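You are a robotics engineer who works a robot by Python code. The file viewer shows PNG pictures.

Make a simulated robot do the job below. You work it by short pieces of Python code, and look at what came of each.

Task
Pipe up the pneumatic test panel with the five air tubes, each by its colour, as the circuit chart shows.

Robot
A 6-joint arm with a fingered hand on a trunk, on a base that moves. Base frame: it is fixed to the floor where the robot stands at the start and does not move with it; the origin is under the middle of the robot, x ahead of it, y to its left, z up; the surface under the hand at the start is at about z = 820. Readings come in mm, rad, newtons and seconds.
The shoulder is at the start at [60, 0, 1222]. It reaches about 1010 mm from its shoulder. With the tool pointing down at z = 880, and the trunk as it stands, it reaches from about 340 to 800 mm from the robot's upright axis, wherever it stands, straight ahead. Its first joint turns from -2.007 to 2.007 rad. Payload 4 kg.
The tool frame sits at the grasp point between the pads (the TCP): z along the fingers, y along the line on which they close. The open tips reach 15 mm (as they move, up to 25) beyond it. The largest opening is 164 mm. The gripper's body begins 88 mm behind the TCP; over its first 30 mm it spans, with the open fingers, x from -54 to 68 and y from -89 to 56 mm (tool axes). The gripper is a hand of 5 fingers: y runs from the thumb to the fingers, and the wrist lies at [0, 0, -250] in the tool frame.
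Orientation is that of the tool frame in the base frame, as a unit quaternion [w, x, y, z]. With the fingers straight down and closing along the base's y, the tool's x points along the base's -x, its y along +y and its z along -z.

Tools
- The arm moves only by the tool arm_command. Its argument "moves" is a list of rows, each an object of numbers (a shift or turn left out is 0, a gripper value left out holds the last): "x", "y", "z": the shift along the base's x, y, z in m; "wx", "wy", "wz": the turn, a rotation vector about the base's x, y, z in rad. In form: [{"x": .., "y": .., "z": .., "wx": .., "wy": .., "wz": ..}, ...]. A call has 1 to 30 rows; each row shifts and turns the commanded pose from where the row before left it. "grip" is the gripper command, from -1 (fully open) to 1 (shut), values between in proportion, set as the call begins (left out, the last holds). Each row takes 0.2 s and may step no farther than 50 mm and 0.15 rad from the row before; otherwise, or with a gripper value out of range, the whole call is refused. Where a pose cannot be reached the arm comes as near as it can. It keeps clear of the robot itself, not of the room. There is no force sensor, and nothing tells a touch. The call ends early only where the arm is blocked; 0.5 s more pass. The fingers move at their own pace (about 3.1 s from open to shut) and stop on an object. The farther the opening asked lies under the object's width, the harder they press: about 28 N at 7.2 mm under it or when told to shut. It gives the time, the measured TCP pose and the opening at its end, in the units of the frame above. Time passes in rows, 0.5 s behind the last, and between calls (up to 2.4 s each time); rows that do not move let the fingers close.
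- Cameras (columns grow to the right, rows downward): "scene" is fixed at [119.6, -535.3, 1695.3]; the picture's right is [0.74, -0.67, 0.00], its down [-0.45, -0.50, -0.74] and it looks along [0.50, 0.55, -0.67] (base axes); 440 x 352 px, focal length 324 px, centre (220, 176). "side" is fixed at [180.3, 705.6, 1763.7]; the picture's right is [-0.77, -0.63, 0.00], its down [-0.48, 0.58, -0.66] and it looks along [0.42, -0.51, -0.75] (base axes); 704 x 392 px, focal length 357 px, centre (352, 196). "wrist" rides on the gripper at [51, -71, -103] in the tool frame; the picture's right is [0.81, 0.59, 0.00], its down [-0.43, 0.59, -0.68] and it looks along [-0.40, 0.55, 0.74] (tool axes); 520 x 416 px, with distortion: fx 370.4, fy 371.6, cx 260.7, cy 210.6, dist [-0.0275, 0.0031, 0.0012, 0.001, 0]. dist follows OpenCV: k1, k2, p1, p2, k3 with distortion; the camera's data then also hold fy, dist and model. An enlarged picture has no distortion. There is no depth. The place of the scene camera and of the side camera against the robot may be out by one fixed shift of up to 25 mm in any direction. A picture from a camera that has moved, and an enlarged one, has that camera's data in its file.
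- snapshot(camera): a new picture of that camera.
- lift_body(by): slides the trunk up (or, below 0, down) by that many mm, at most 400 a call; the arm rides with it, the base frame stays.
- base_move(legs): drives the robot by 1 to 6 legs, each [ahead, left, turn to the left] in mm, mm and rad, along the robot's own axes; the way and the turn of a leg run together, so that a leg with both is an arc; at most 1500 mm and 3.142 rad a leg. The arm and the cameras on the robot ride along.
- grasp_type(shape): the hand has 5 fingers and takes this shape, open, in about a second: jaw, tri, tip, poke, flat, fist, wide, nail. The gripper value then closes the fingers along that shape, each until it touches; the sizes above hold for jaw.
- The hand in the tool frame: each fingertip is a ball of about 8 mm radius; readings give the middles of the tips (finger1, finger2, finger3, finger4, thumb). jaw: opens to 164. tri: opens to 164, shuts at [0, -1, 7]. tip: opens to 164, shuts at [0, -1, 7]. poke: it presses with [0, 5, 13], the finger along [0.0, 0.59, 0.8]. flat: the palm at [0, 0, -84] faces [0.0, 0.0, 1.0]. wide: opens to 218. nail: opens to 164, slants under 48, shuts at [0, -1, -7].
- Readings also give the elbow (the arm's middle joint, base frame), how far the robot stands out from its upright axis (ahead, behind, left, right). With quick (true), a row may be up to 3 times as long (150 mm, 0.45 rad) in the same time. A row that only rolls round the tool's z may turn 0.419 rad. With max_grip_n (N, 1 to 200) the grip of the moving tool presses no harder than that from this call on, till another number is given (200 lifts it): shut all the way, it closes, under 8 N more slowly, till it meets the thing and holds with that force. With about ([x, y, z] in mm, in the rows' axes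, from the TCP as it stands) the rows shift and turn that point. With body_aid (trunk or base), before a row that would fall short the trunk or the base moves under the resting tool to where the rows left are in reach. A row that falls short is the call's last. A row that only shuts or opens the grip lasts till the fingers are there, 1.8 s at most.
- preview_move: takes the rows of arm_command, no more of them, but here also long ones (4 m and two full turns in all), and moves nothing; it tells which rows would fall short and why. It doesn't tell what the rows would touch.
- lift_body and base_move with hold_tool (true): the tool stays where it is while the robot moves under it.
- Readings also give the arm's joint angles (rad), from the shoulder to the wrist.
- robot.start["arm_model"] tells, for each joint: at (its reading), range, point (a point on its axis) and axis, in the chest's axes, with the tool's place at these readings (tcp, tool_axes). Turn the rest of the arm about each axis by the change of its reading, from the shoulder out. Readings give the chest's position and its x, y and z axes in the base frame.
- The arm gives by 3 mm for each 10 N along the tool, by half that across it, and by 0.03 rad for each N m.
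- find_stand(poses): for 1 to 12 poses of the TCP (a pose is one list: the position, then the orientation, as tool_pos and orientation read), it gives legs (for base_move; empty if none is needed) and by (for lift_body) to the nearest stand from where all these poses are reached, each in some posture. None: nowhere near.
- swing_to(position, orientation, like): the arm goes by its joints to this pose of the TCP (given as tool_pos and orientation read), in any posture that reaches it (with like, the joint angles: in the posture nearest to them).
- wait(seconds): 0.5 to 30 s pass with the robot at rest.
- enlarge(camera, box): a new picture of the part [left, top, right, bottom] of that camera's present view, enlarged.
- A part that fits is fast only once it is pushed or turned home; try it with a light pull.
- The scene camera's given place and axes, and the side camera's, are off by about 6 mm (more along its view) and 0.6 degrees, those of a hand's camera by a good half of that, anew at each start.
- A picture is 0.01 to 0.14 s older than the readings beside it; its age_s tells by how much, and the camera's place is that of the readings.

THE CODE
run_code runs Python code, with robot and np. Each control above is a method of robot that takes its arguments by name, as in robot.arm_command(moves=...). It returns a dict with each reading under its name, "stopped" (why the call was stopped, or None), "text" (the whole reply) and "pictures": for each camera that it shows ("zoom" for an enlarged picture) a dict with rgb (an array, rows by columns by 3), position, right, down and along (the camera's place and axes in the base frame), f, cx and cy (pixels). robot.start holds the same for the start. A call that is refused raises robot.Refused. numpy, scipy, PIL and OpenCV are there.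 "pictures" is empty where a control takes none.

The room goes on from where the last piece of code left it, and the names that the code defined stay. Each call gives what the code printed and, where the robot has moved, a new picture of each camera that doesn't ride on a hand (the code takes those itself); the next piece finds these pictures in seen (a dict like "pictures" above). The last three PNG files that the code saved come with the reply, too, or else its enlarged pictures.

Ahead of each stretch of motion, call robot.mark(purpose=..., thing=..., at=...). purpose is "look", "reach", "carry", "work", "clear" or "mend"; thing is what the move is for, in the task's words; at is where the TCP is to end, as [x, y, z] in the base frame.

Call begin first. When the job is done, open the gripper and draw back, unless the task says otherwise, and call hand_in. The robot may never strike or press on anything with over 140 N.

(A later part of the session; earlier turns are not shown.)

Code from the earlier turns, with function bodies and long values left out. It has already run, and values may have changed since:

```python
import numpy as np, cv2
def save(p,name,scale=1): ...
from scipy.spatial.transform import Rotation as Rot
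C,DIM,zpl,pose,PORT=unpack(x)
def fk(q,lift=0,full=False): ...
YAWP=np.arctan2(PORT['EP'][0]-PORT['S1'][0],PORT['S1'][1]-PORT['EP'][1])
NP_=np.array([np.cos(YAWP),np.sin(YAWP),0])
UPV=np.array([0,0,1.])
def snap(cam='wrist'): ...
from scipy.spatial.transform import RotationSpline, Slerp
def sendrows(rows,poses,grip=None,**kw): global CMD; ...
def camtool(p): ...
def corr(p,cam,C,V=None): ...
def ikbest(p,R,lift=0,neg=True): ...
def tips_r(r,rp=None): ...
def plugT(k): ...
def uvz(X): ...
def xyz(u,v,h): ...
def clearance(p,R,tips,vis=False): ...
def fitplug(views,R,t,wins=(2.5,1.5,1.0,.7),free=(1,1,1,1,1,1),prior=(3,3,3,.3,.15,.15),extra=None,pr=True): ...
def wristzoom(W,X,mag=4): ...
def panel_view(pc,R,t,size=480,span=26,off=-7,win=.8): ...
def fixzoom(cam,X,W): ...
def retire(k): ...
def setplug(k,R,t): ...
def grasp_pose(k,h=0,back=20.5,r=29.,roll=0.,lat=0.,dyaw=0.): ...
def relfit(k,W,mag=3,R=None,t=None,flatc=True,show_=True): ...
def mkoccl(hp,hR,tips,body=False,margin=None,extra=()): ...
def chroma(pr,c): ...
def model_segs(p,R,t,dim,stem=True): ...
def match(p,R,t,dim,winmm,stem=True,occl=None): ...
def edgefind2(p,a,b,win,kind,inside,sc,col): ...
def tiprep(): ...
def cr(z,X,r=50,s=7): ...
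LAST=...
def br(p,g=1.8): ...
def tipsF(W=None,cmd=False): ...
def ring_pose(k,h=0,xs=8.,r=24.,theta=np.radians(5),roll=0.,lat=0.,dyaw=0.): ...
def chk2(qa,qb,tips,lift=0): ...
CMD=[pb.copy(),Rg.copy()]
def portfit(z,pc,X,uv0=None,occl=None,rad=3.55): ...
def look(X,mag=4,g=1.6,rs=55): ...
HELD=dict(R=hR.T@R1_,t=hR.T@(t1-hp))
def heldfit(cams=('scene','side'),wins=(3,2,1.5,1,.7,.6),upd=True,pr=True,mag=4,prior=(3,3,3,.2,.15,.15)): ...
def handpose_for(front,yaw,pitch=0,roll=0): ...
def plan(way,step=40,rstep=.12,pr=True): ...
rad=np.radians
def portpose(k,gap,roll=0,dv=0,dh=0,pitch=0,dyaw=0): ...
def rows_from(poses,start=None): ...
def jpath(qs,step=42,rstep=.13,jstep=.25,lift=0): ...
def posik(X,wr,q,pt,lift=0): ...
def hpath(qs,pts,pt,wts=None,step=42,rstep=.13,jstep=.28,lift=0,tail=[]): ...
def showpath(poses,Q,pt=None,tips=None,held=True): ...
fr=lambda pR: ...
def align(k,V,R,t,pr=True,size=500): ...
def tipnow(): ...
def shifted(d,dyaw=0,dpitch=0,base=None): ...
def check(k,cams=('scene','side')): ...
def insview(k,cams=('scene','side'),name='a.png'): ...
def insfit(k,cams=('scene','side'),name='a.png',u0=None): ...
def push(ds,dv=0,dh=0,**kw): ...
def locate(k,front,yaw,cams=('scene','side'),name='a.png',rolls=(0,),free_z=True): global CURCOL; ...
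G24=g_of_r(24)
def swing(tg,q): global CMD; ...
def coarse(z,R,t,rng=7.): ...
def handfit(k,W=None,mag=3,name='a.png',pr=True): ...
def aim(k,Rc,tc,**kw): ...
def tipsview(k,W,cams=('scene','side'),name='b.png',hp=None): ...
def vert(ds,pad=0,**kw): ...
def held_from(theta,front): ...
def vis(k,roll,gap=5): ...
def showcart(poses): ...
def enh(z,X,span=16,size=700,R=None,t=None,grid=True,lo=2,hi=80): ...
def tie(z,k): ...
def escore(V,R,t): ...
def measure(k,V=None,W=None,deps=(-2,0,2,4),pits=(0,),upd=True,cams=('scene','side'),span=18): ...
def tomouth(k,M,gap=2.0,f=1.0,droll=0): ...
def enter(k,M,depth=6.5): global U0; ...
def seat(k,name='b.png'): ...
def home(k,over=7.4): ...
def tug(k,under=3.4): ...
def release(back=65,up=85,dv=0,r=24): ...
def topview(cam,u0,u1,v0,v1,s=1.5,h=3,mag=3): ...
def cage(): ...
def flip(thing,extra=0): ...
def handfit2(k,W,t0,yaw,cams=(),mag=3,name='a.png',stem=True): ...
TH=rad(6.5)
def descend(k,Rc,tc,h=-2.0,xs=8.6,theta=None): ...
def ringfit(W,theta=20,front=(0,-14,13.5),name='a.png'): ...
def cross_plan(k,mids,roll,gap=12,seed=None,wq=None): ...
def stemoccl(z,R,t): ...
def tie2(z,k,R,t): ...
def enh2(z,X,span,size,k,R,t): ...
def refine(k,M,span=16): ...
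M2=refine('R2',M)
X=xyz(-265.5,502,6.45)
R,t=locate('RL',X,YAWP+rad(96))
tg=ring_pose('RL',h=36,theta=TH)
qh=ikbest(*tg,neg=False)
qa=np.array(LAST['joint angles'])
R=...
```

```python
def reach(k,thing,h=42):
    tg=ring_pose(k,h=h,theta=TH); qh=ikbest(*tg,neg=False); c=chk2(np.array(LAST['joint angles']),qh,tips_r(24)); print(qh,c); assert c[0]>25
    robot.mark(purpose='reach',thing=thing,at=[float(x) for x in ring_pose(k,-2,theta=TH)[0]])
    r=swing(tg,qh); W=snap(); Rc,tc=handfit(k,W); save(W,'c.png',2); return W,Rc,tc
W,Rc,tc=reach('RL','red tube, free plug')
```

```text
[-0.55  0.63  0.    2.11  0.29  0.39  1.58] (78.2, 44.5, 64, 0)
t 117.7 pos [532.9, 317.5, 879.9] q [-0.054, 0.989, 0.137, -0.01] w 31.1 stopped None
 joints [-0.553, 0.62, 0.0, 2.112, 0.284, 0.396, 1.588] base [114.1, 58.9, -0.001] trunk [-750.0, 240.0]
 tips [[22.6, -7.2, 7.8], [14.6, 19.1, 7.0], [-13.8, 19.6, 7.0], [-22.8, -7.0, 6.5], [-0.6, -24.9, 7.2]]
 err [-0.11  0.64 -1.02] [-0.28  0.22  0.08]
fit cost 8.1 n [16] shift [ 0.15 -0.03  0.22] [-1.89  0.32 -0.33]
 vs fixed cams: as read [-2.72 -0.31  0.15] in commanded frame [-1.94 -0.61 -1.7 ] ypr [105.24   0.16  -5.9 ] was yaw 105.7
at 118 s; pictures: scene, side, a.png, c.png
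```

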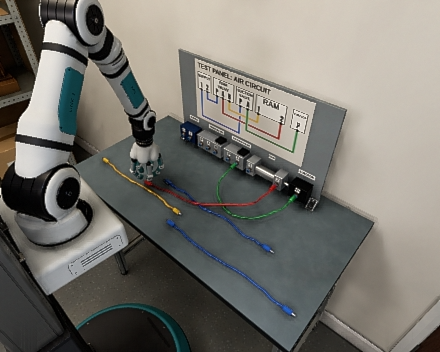

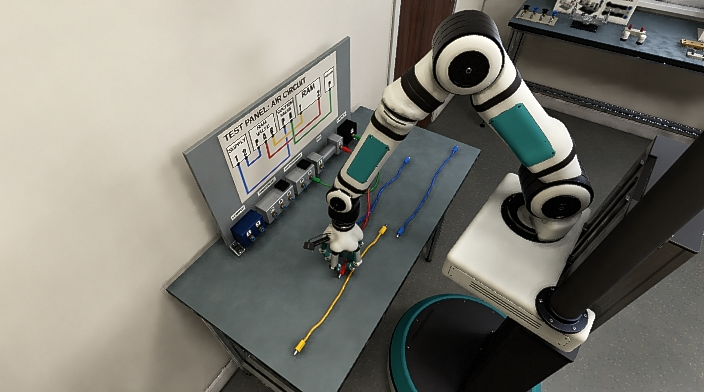

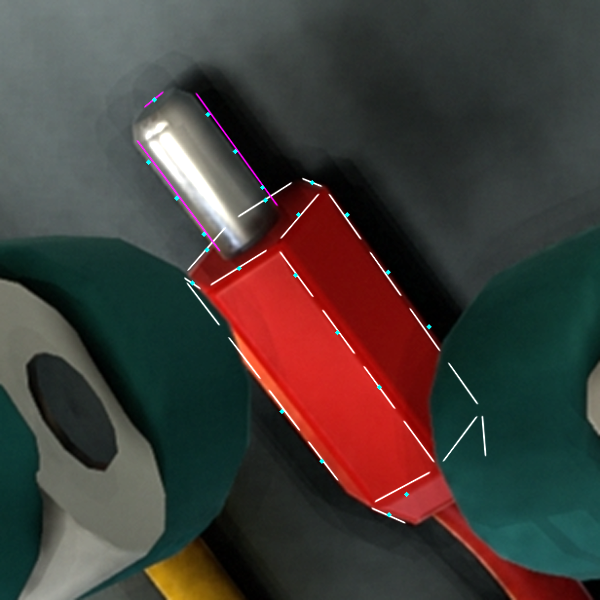

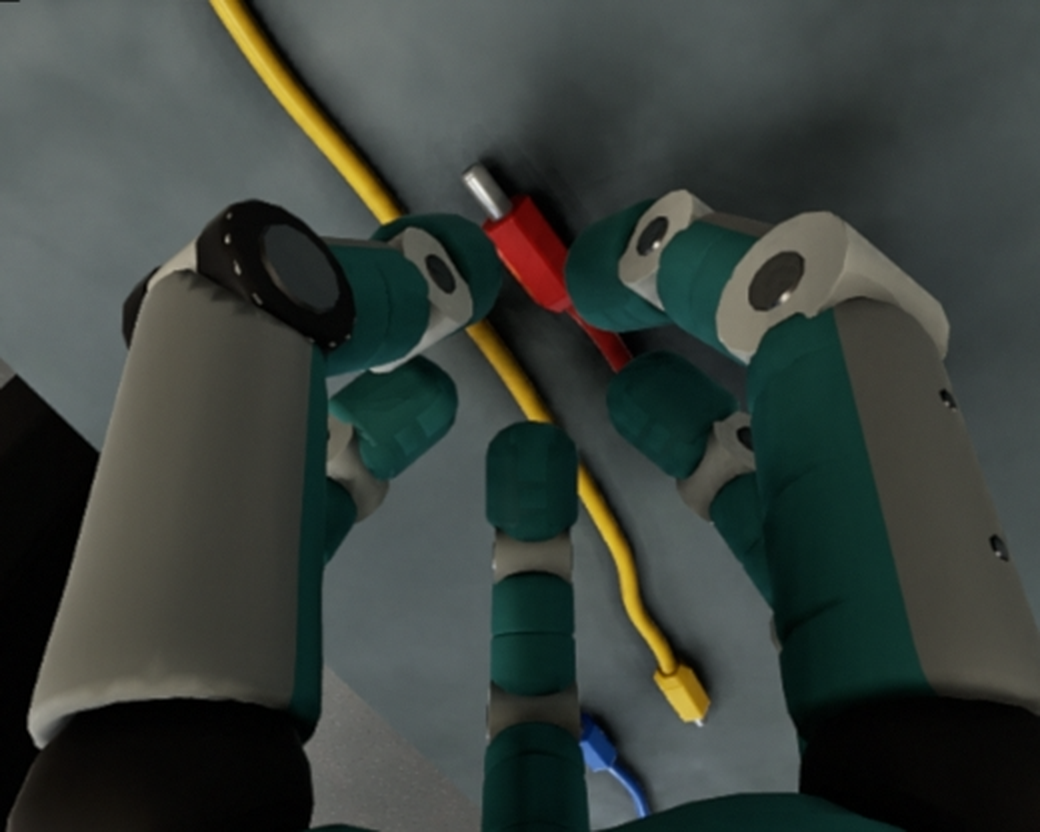

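```python
def toplane(W,tc):
    hp,hR=camtool(W); o=CMD[1]@hR.T@(corr(W,'wrist',C)['position']-hp)+CMD[0]; return o+(tc-o)*(zpl-o[2])/(tc[2]-o[2])
tc=toplane(W,tc); print(tc-plugT('RL')[1])
W=descend('RL',Rc,tc)
```

```text
[-1.56 -0.02  0.  ]
t 119.2 pos [530.9, 318.4, 840.2] q [-0.057, 0.989, 0.133, -0.009] w 31.0 stopped None
 joints [-0.557, 0.728, 0.0, 2.086, 0.368, 0.314, 1.511] base [114.1, 59.0, -0.001] trunk [-750.0, 240.0]
 tips [[22.6, -7.2, 7.8], [14.6, 19.1, 7.0], [-13.8, 19.6, 7.0], [-22.6, -6.8, 7.1], [-0.6, -24.9, 7.2]]
 err [-0.26  1.02  3.28] [0.07 0.18 0.08]
at 119 s; pictures: scene, side, b.png, c.png
```

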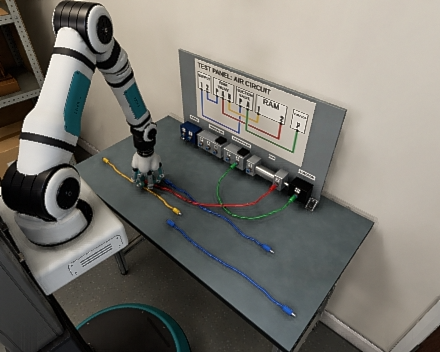

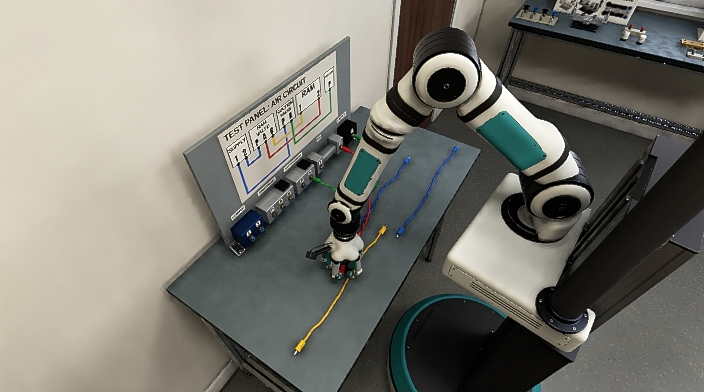

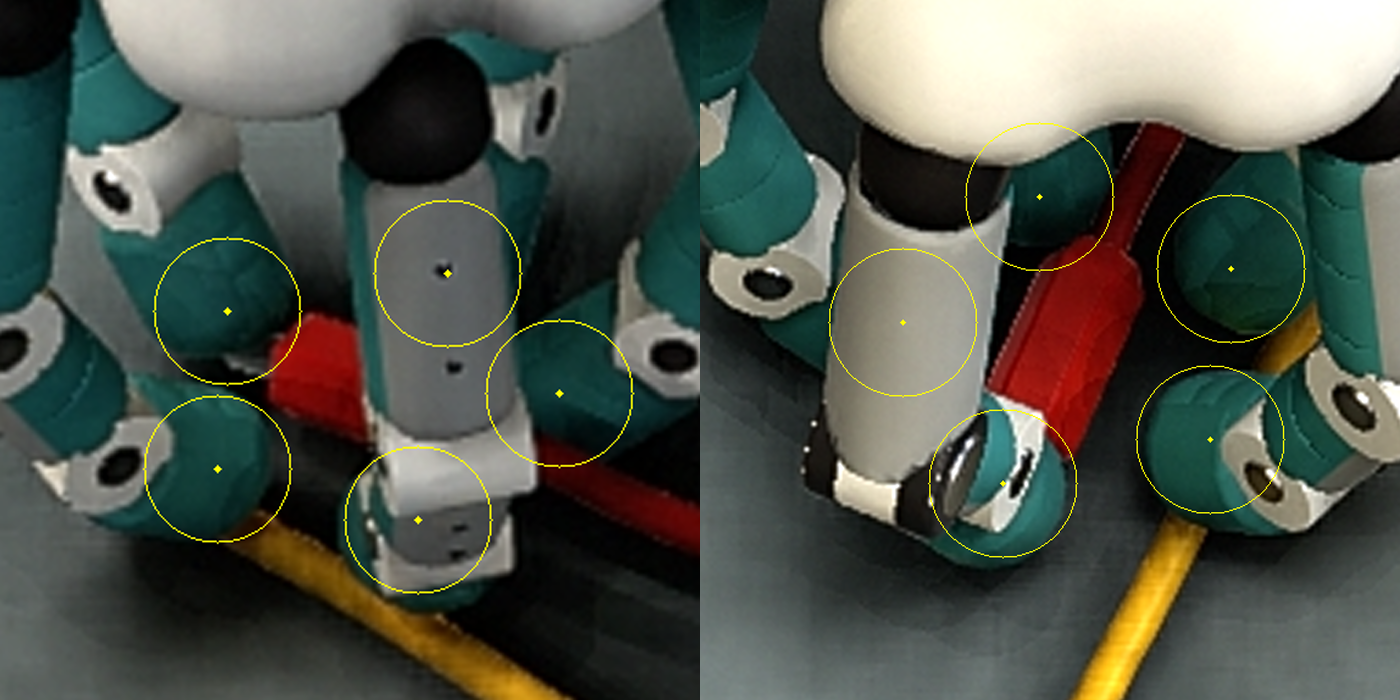

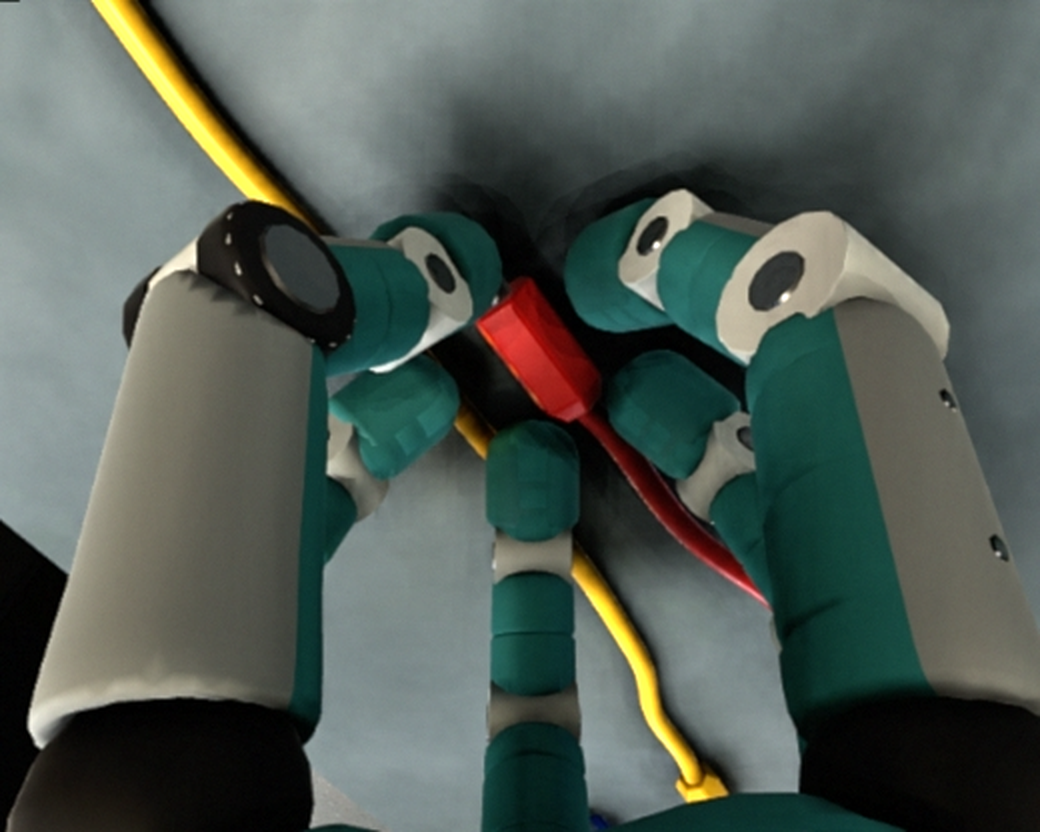

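```python
tg=aim('RL',Rc,tc,h=0,xs=7.5,theta=rad(4),roll=rad(4),dyaw=rad(1))
sl=Slerp([0,1],Rot.from_matrix([CMD[1],tg[1]]))
poses=[(CMD[0]+5.5*UPV,CMD[1]),(tg[0]+5.5*UPV,sl(.8).as_matrix()),(tg[0]+3*UPV,tg[1]),tg]
robot.mark(purpose='reach',thing='red tube, free plug',at=[float(x) for x in tg[0]])
r=sendrows(rows_from(poses),poses); W=snap(); tipsview('RL',W); save(br(W,1.5),'c.png',2)
```

```text
t 120.5 pos [532.4, 318.2, 841.5] q [-0.03, 0.989, 0.139, -0.04] w 30.6 stopped None
 joints [-0.565, 0.752, 0.0, 2.019, 0.218, 0.424, 1.656] base [114.2, 58.9, -0.001] trunk [-750.0, 240.0]
 tips [[22.6, -7.2, 7.8], [14.6, 19.1, 7.0], [-13.8, 19.6, 7.0], [-23.2, -7.7, 7.2], [0.7, -23.8, 6.4]]
 err [0.16 1.44 3.42] [ 0.03  0.07 -0.1 ]
at 121 s; pictures: scene, side, b.png, c.png
```

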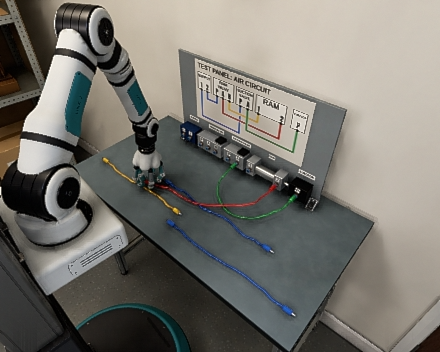

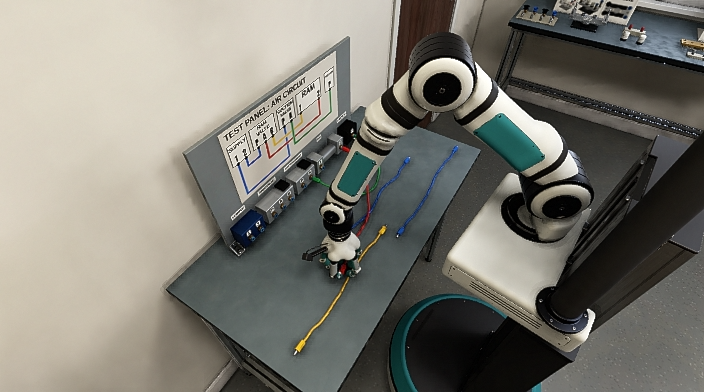

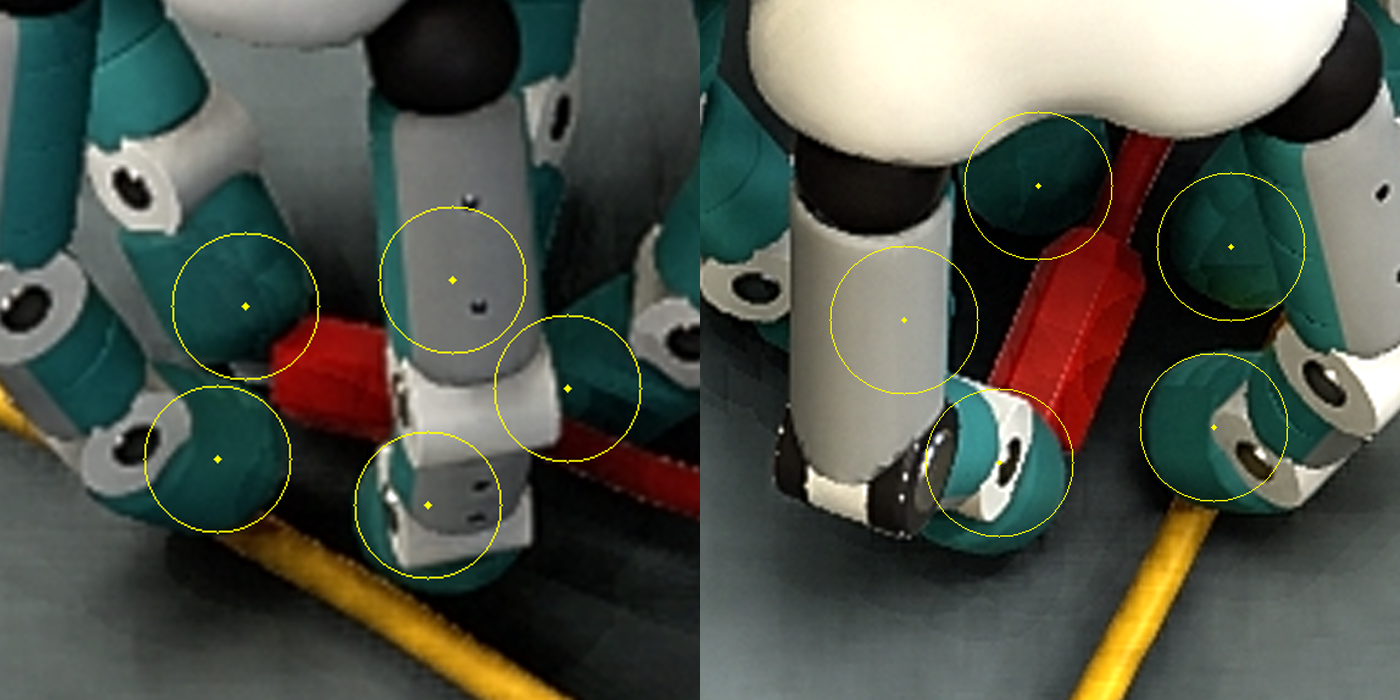

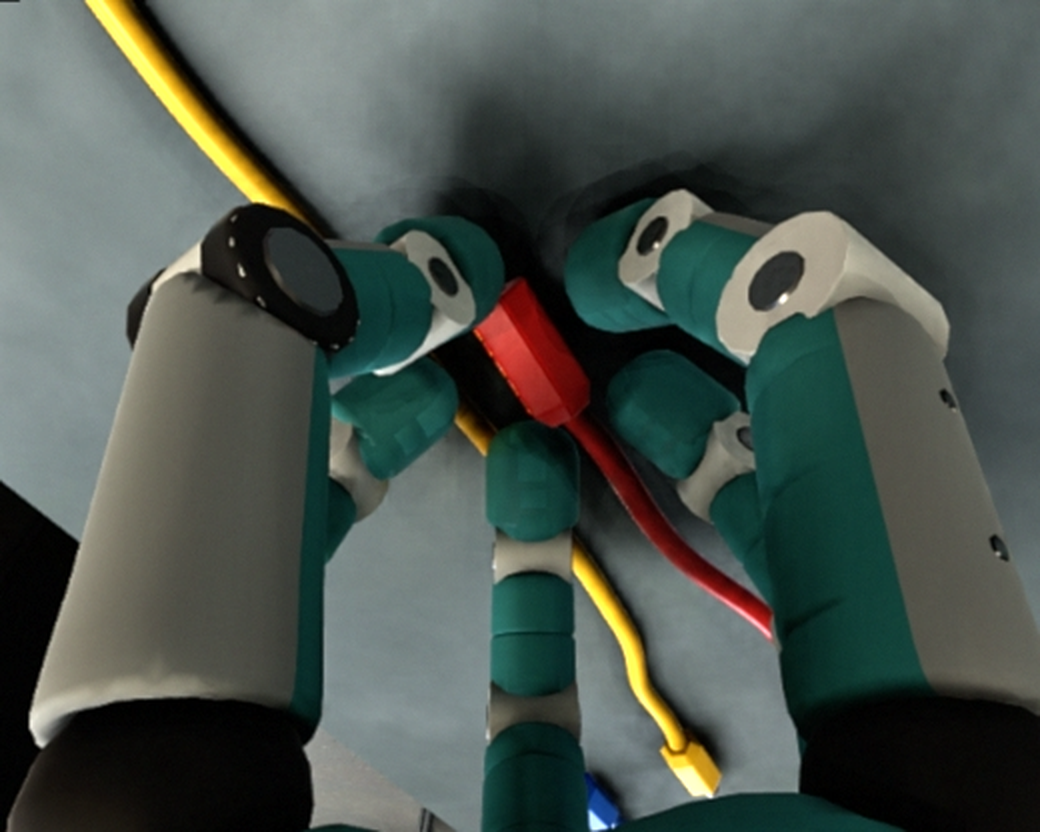

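```python
W=cage(); tipsview('RL',W); save(br(W,1.5),'c.png',2)
```

```text
t 122.2 pos [533.8, 316.8, 841.1] q [-0.032, 0.989, 0.139, -0.039] w 19.9 stopped None
 joints [-0.564, 0.752, 0.0, 2.019, 0.225, 0.422, 1.651] base [114.1, 58.9, -0.001] trunk [-750.0, 240.0]
 tips [[12.9, -3.2, 6.4], [10.7, 15.4, 7.1], [-10.8, 14.7, 6.5], [-12.3, -4.2, 6.0], [0.0, -21.0, 7.4]]
 err [1.56 0.04 3.02] [ 0.27 -0.01 -0.12]
at 122 s; pictures: scene, side, b.png, c.png
```

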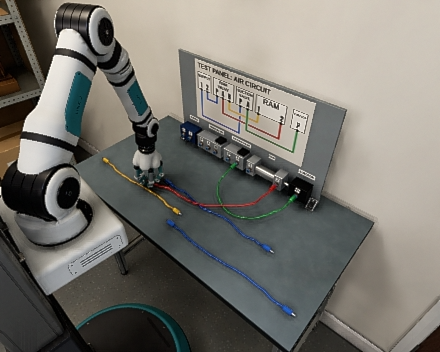

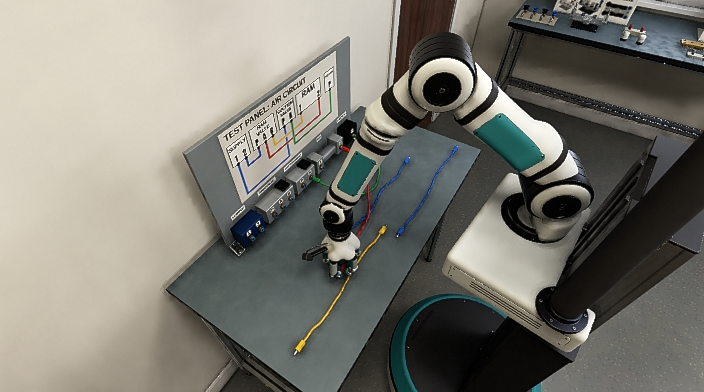

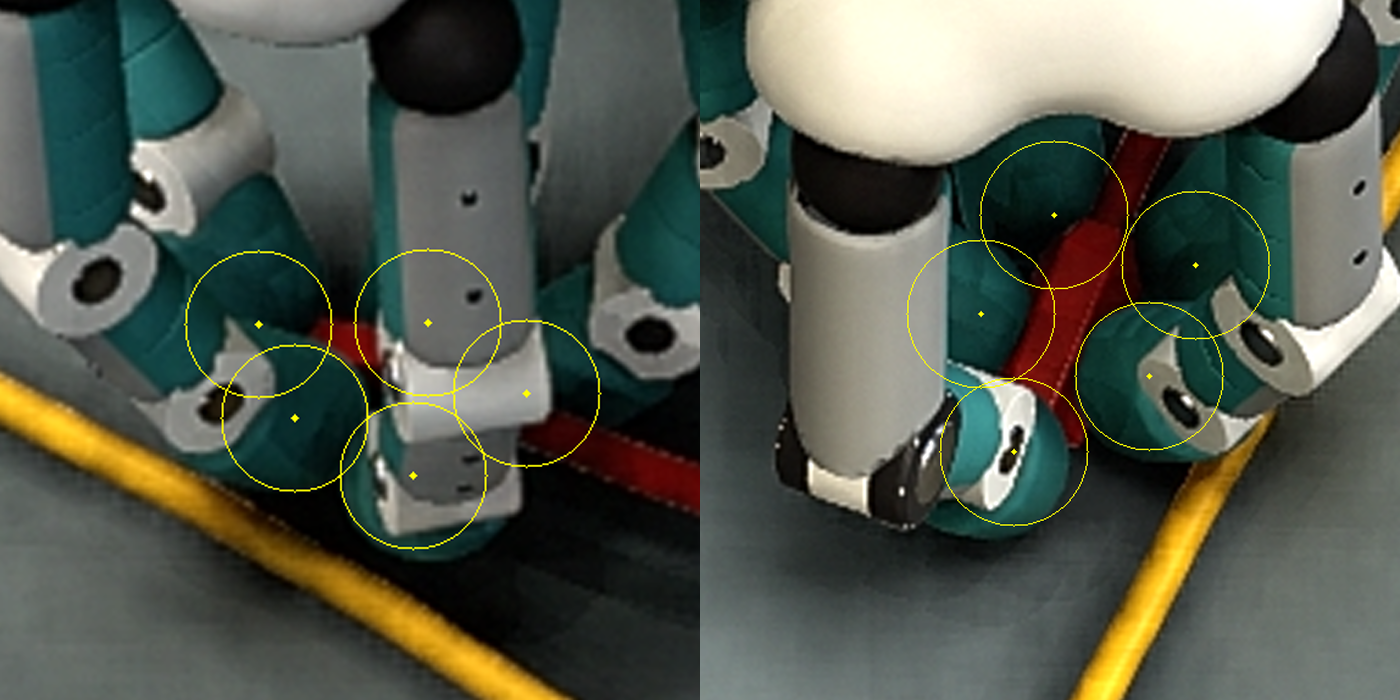

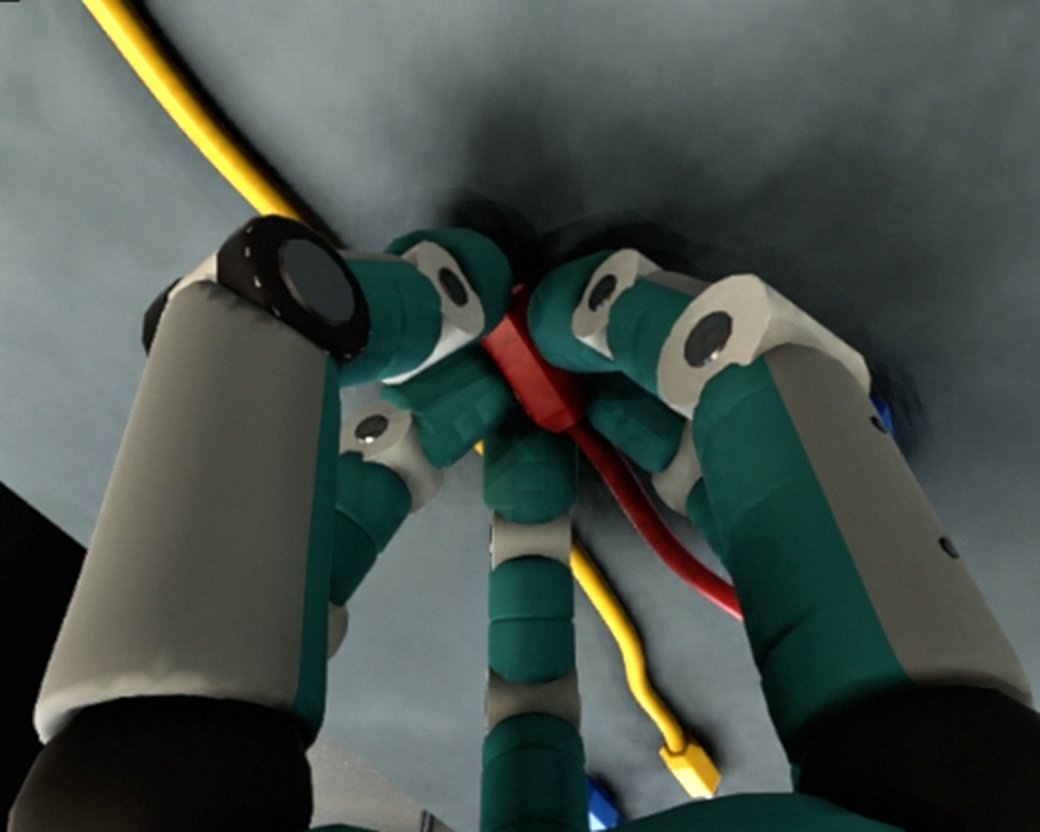

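```python
F=Rc[:,0]*[1,1,0]
poses=[CMD,CMD,(CMD[0]-.8*F-.9*UPV,CMD[1]),(CMD[0]-1.0*F-2.0*UPV,CMD[1])]
robot.mark(purpose='mend',thing='red tube, free plug',at=[float(x) for x in poses[-1][0]])
r=sendrows(rows_from(poses),poses,grip=G24); W=snap(); tipsview('RL',W); save(br(W,1.5),'c.png',2); print(camtool(W)[0]-CMD[0],fk(np.array(LAST['joint angles']))[0]-CMD[0])
```

```text
t 123.7 pos [532.5, 316.4, 837.9] q [-0.03, 0.989, 0.138, -0.038] w 32.0 stopped None
 joints [-0.562, 0.757, 0.0, 2.019, 0.218, 0.417, 1.655] base [114.1, 58.9, -0.001] trunk [-750.0, 240.0]
 tips [[22.4, -7.5, 6.2], [14.4, 18.0, 6.8], [-13.9, 19.2, 6.9], [-23.7, -7.3, 6.6], [0.4, -25.6, 6.6]]
 err [-0.    0.6   1.82] [ 0.06 -0.15 -0.22]
[-0.62  0.34  2.96] [ 0.22 -0.41  3.8 ]
at 124 s; pictures: scene, side, b.png, c.png
```

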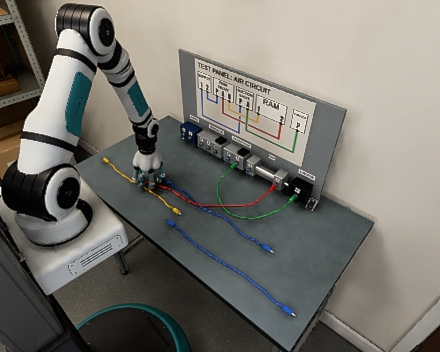

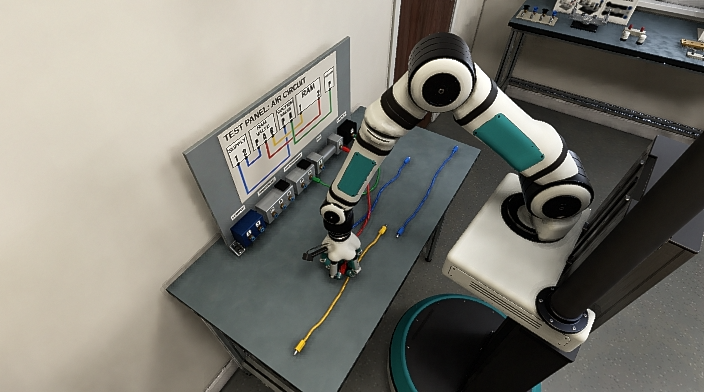

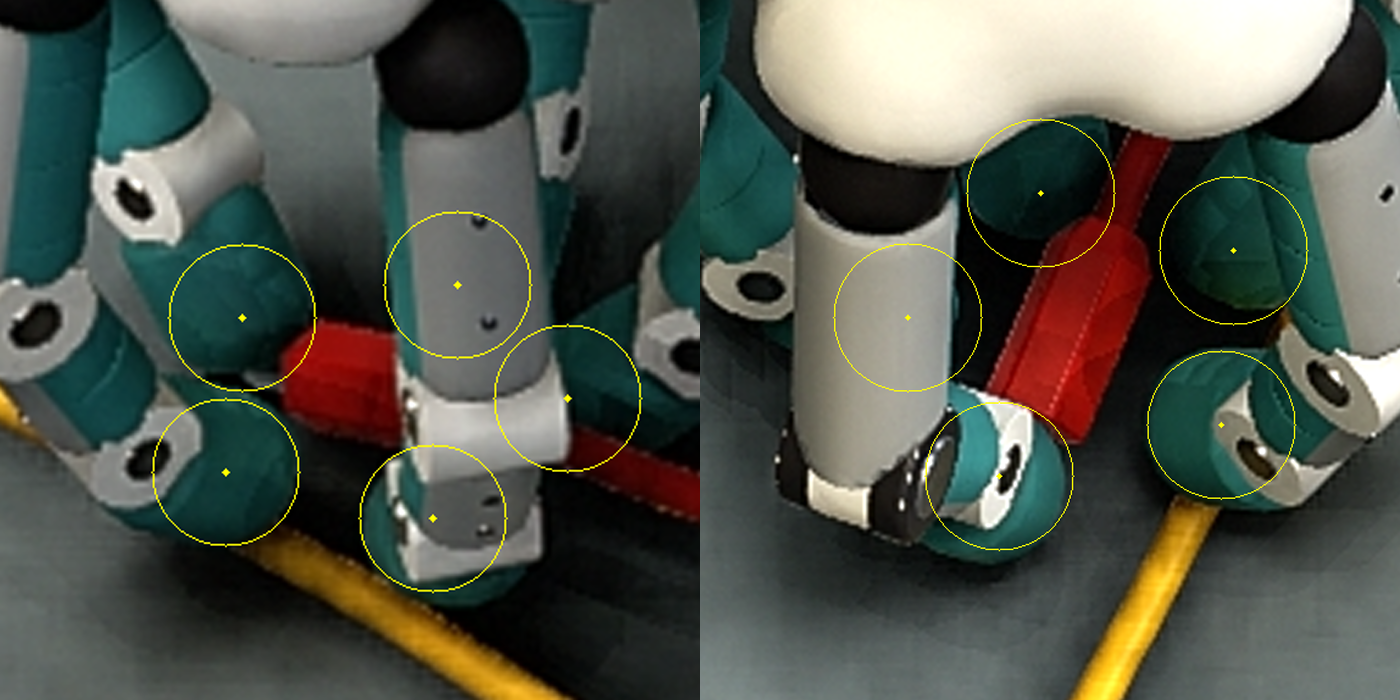

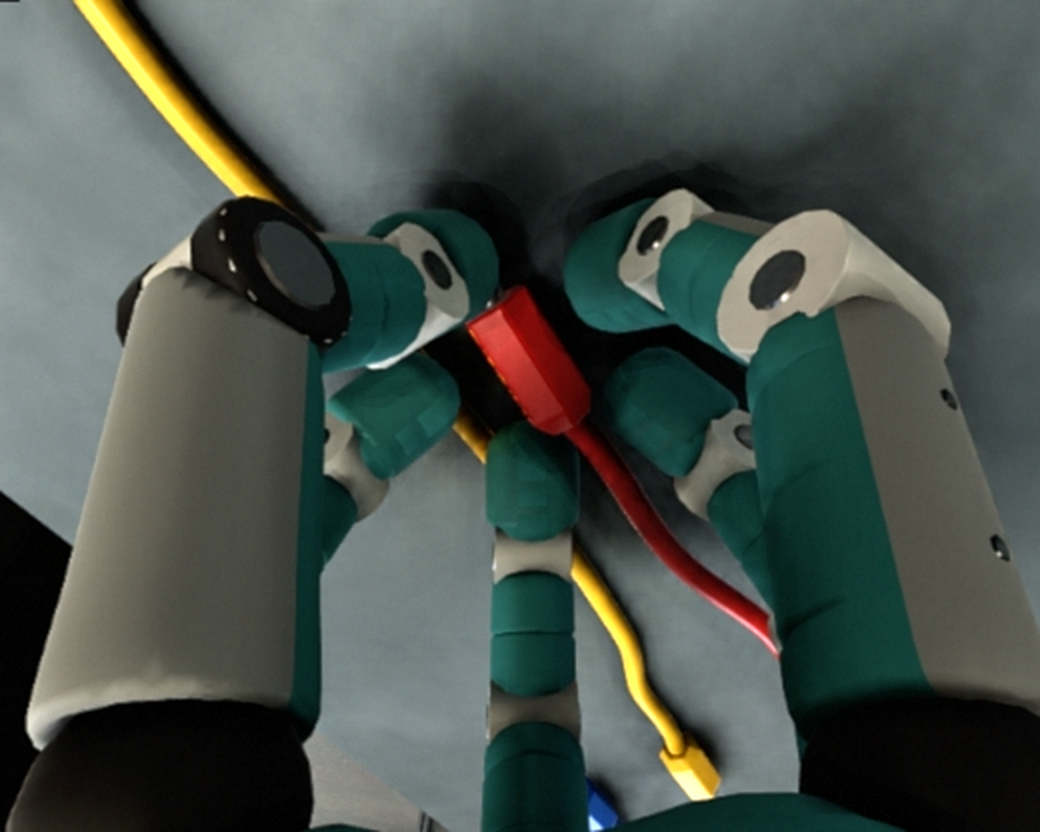

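```python
W=cage(); tipsview('RL',W); save(br(W,1.5),'c.png',2)
```

```text
t 125.1 pos [532.5, 316.1, 837.9] q [-0.031, 0.989, 0.139, -0.041] w 25.5 stopped None
 joints [-0.56, 0.759, 0.0, 2.018, 0.223, 0.424, 1.648] base [114.1, 58.9, -0.001] trunk [-750.0, 240.0]
 tips [[12.2, -3.8, 6.7], [10.4, 14.0, 5.8], [-12.0, 15.6, 7.5], [-13.9, -4.6, 3.7], [-0.4, -23.6, 7.3]]
 err [-0.    0.3   1.82] [ 0.13  0.2  -0.1 ]
at 125 s; pictures: scene, side, b.png, c.png
```

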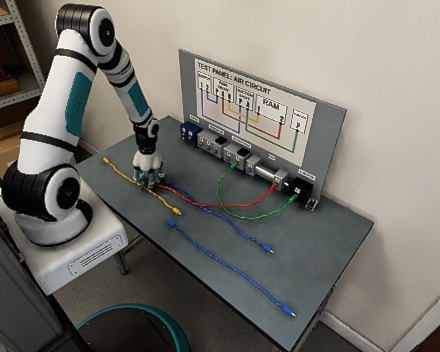

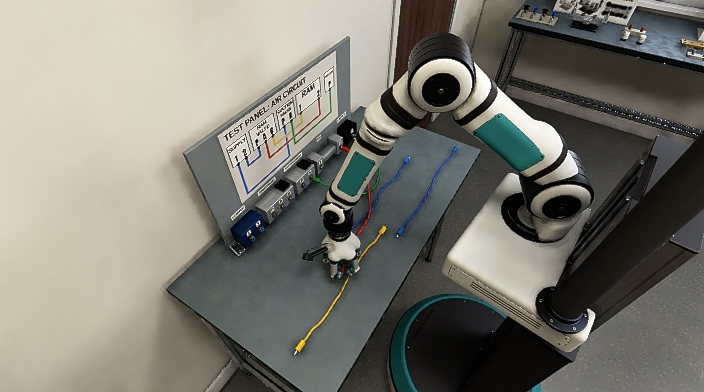

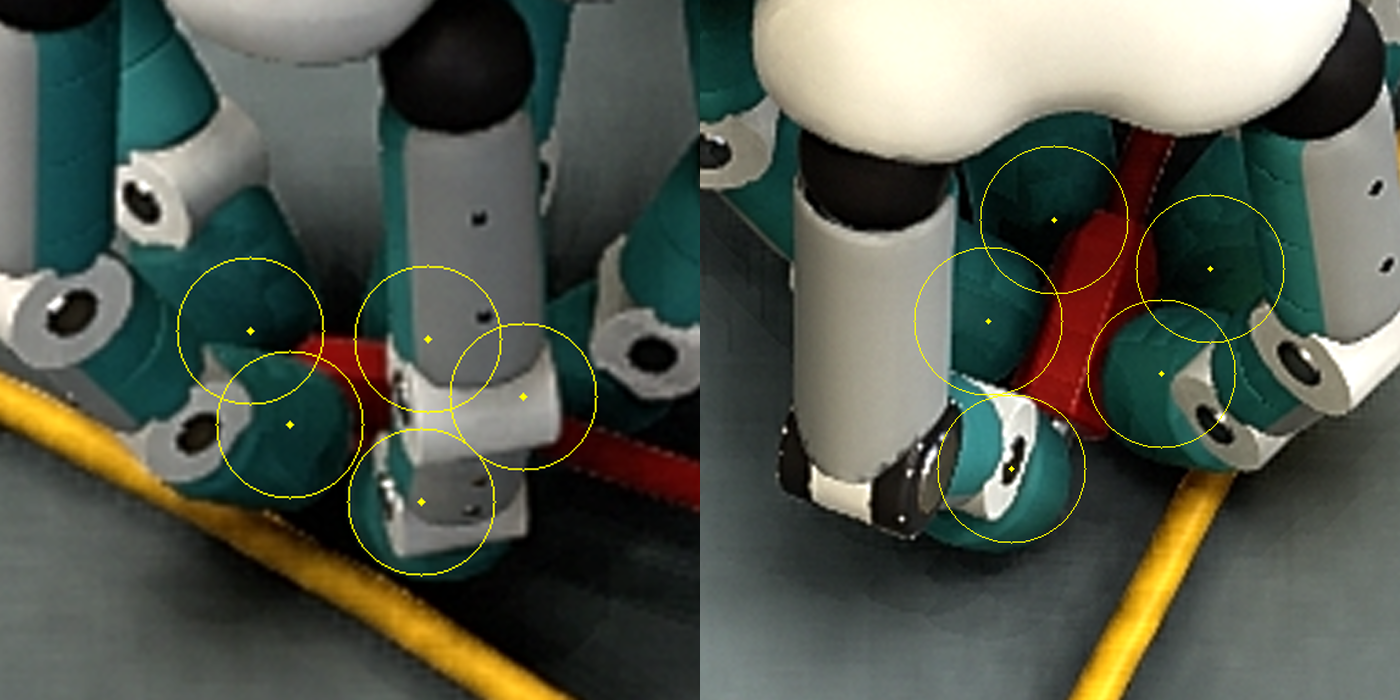

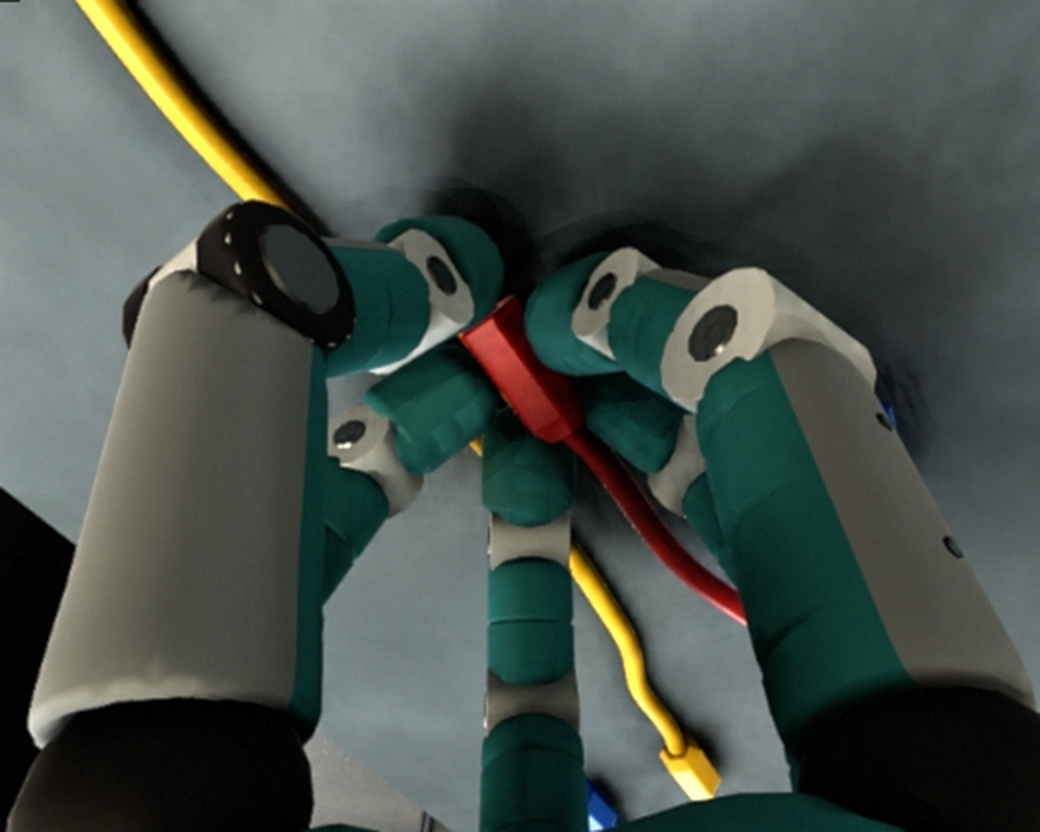

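```python
def flip(thing,extra=0):
    robot.mark(purpose='carry',thing=thing,at=[float(x) for x in CMD[0]+15*UPV])
    r=vert([(9+extra)/5]*5); W1=snap()
    r=vert([2]*3,pad=2,grip=1,max_grip_n=200)
    HELD.update(held_from(rad(48),[-.3,-14.3,23.5]))
    W,V,R2,t2=heldfit(wins=(1.8,1.3,1,.7,.6),prior=(1.5,1.5,1.5,.15,.06,.06)); print('tip',uvz(t2+12.9*R2[:,0]))
    save(np.hstack([br(W1,1.5),br(W,1.5)]),'c.png',1.4); return W
W=flip('red tube, free plug',.5)
```

```text
t 126.6 pos [533.0, 315.9, 846.4] q [-0.03, 0.989, 0.138, -0.039] w 25.4 stopped None
 joints [-0.564, 0.737, 0.0, 2.028, 0.211, 0.431, 1.663] base [114.1, 58.9, -0.001] trunk [-750.0, 240.0]
 tips [[10.8, -4.5, 5.9], [10.8, 13.2, 6.0], [-10.8, 14.4, 6.6], [-13.9, -4.6, 3.7], [-0.5, -23.1, 5.2]]
 err [0.5  0.1  0.82] [ 0.04 -0.04 -0.22]
t 127.7 pos [532.9, 316.0, 852.2] q [-0.03, 0.989, 0.138, -0.039] w 23.4 stopped None
 joints [-0.564, 0.723, 0.0, 2.033, 0.208, 0.442, 1.667] base [114.1, 58.9, -0.001] trunk [-750.0, 240.0]
 tips [[8.4, -4.8, 3.8], [8.7, 8.5, 3.9], [-10.1, 8.7, 5.0], [-10.6, -5.1, 3.4], [0.0, -11.4, 0.9]]
 err [0.4  0.2  0.62] [ 0.04 -0.04 -0.22]
fit cost 3.6 n [8, 0, 6] shift [ 0.    0.23 -0.91] [12.99 -1.3   1.06]
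in hand: front [ -0.77 -13.89  23.86] axis [-0.02 -0.69  0.73] theta_rel 46.6 tip moved [-0.67  0.17  0.14]
tip [-271.27  509.17    0.34]
at 128 s; pictures: scene, side, a.png, c.png
```

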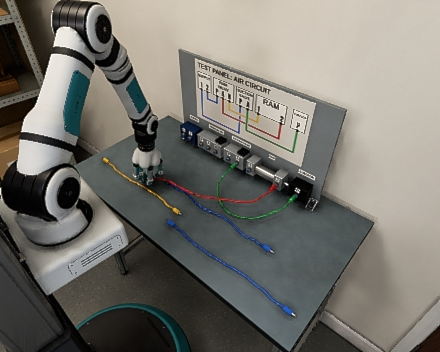

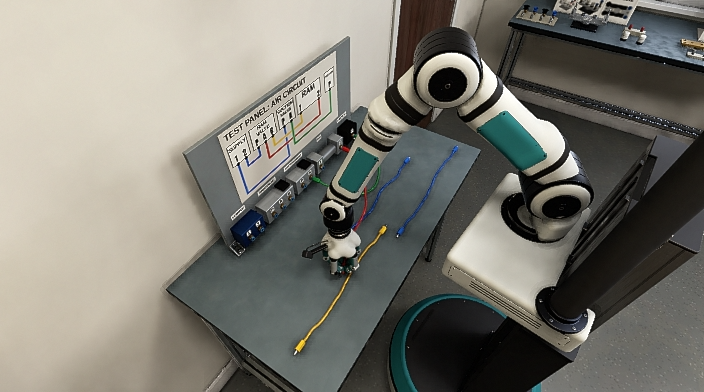

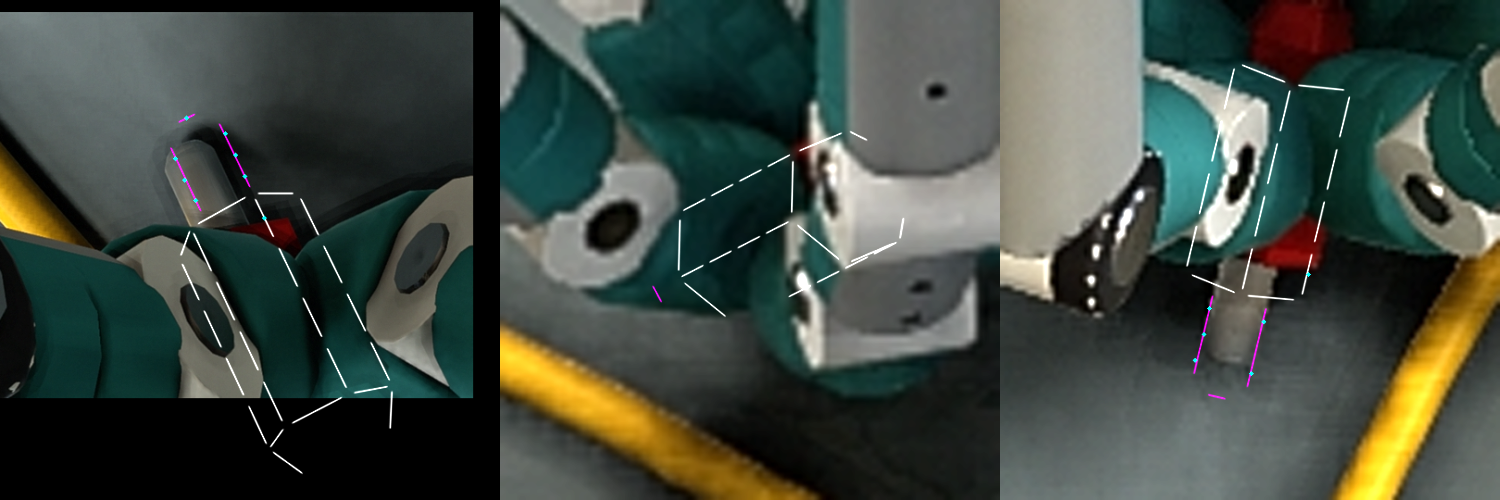

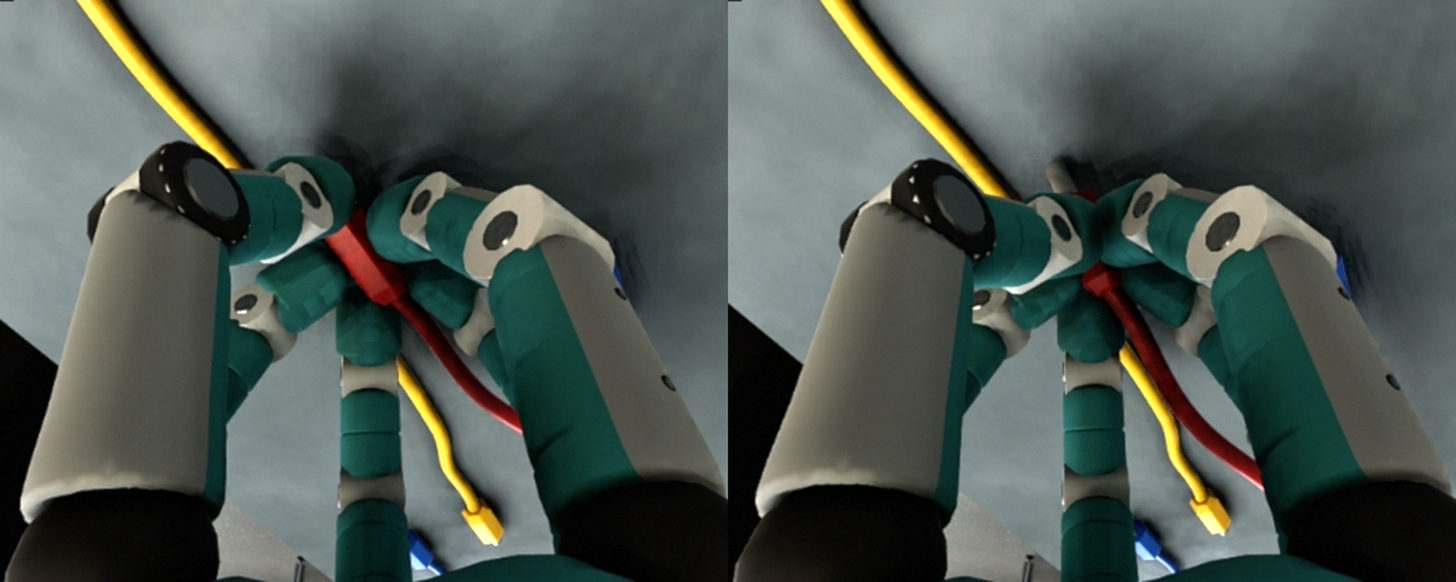

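```python
def multifit(W=None,thetas=(42,50),outs=(-5,-2.5,0),cams=('scene','side')):
    W=W or snap(); hp,hR=camtool(W); X=hp+hR@np.array([0,-12,18]); V=[wristzoom(W,X,3)]+[fixzoom(c,X,W) for c in cams]; best=[]
    for th in thetas:
        for o in outs:
            H=held_from(rad(th),[0,0,0]); t=np.array([-.5,-14,24])+o*H['R'][:,0]+(th-49)*.25*np.array([0,.75,.66])
            R,t=fitplug(V,hR@H['R'],hR@t+hp,wins=(1.6,1.2,.9,.7,.6),prior=(1.5,1.5,1.5,.15,.07,.07),pr=False); s=escore(V,R,t); best.append((s.sum(),R,t)); print(th,o,s.round(1),hR.T@(t-hp),np.degrees(np.arcsin((hR.T@R)[2,0])).round(1))
    _,R,t=max(best,key=lambda b:b[0]); HELD.update(R=hR.T@R,t=hR.T@(t-hp)); print(HELD['t'],HELD['R'][:,0])
    save(np.hstack([br(panel_view(z,R,t,500,span=28,off=-6),1.6) for z in V]),'a.png'); return W
W=multifit()
for ro in(-8,-4,0):
    p,R=portpose('VA',-12.9,roll=rad(ro)); print(ro,ikbest(p,R,neg=True)[4:],clearance(p,R,LAST['fingertips']),clearance(p,R,LAST['fingertips'],vis=True),clearance(p,R,tips_r(18)),clearance(p,R,tips_r(24)),vis('VA',rad(ro)))
```

```text
42 -5 [16.4  0.  13.2] [ -0.66 -11.49  22.49] 45.7
42 -2.5 [16.4  0.  16.1] [ -0.7  -11.52  22.53] 46.1
42 0 [ 8.1  0.  12.2] [ -0.93 -14.21  23.11] 44.3
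50 -5 [15.3  0.  18.2] [ -0.43 -11.31  21.41] 52.0
50 -2.5 [16.1  0.  16. ] [ -0.98 -11.85  22.08] 48.7
50 0 [13.2  0.  12.2] [ -0.65 -13.67  24.69] 49.9
[ -0.43 -11.31  21.41] [-0.02 -0.62  0.79]
-8 [ 0.68 -0.66  2.73] (8.7, 14, 34.5) (6.4, 22, 33.0) (1.3, 14, 30.1) (3.2, 14, 25.7) [(2, 0), (7, 1)]
-4 [ 0.59 -0.65  2.85] (8.7, 14, 35.9) (6.4, 22, 34.4) (1.4, 14, 31.4) (3.3, 14, 27.3) [(1, 0), (7, 1)]
0 [ 0.48 -0.64  2.97] (8.7, 14, 37.2) (6.4, 22, 35.7) (1.4, 14, 32.7) (3.3, 14, 28.8) [(2, 0), (7, 1)]
at 128 s; pictures: a.png
```

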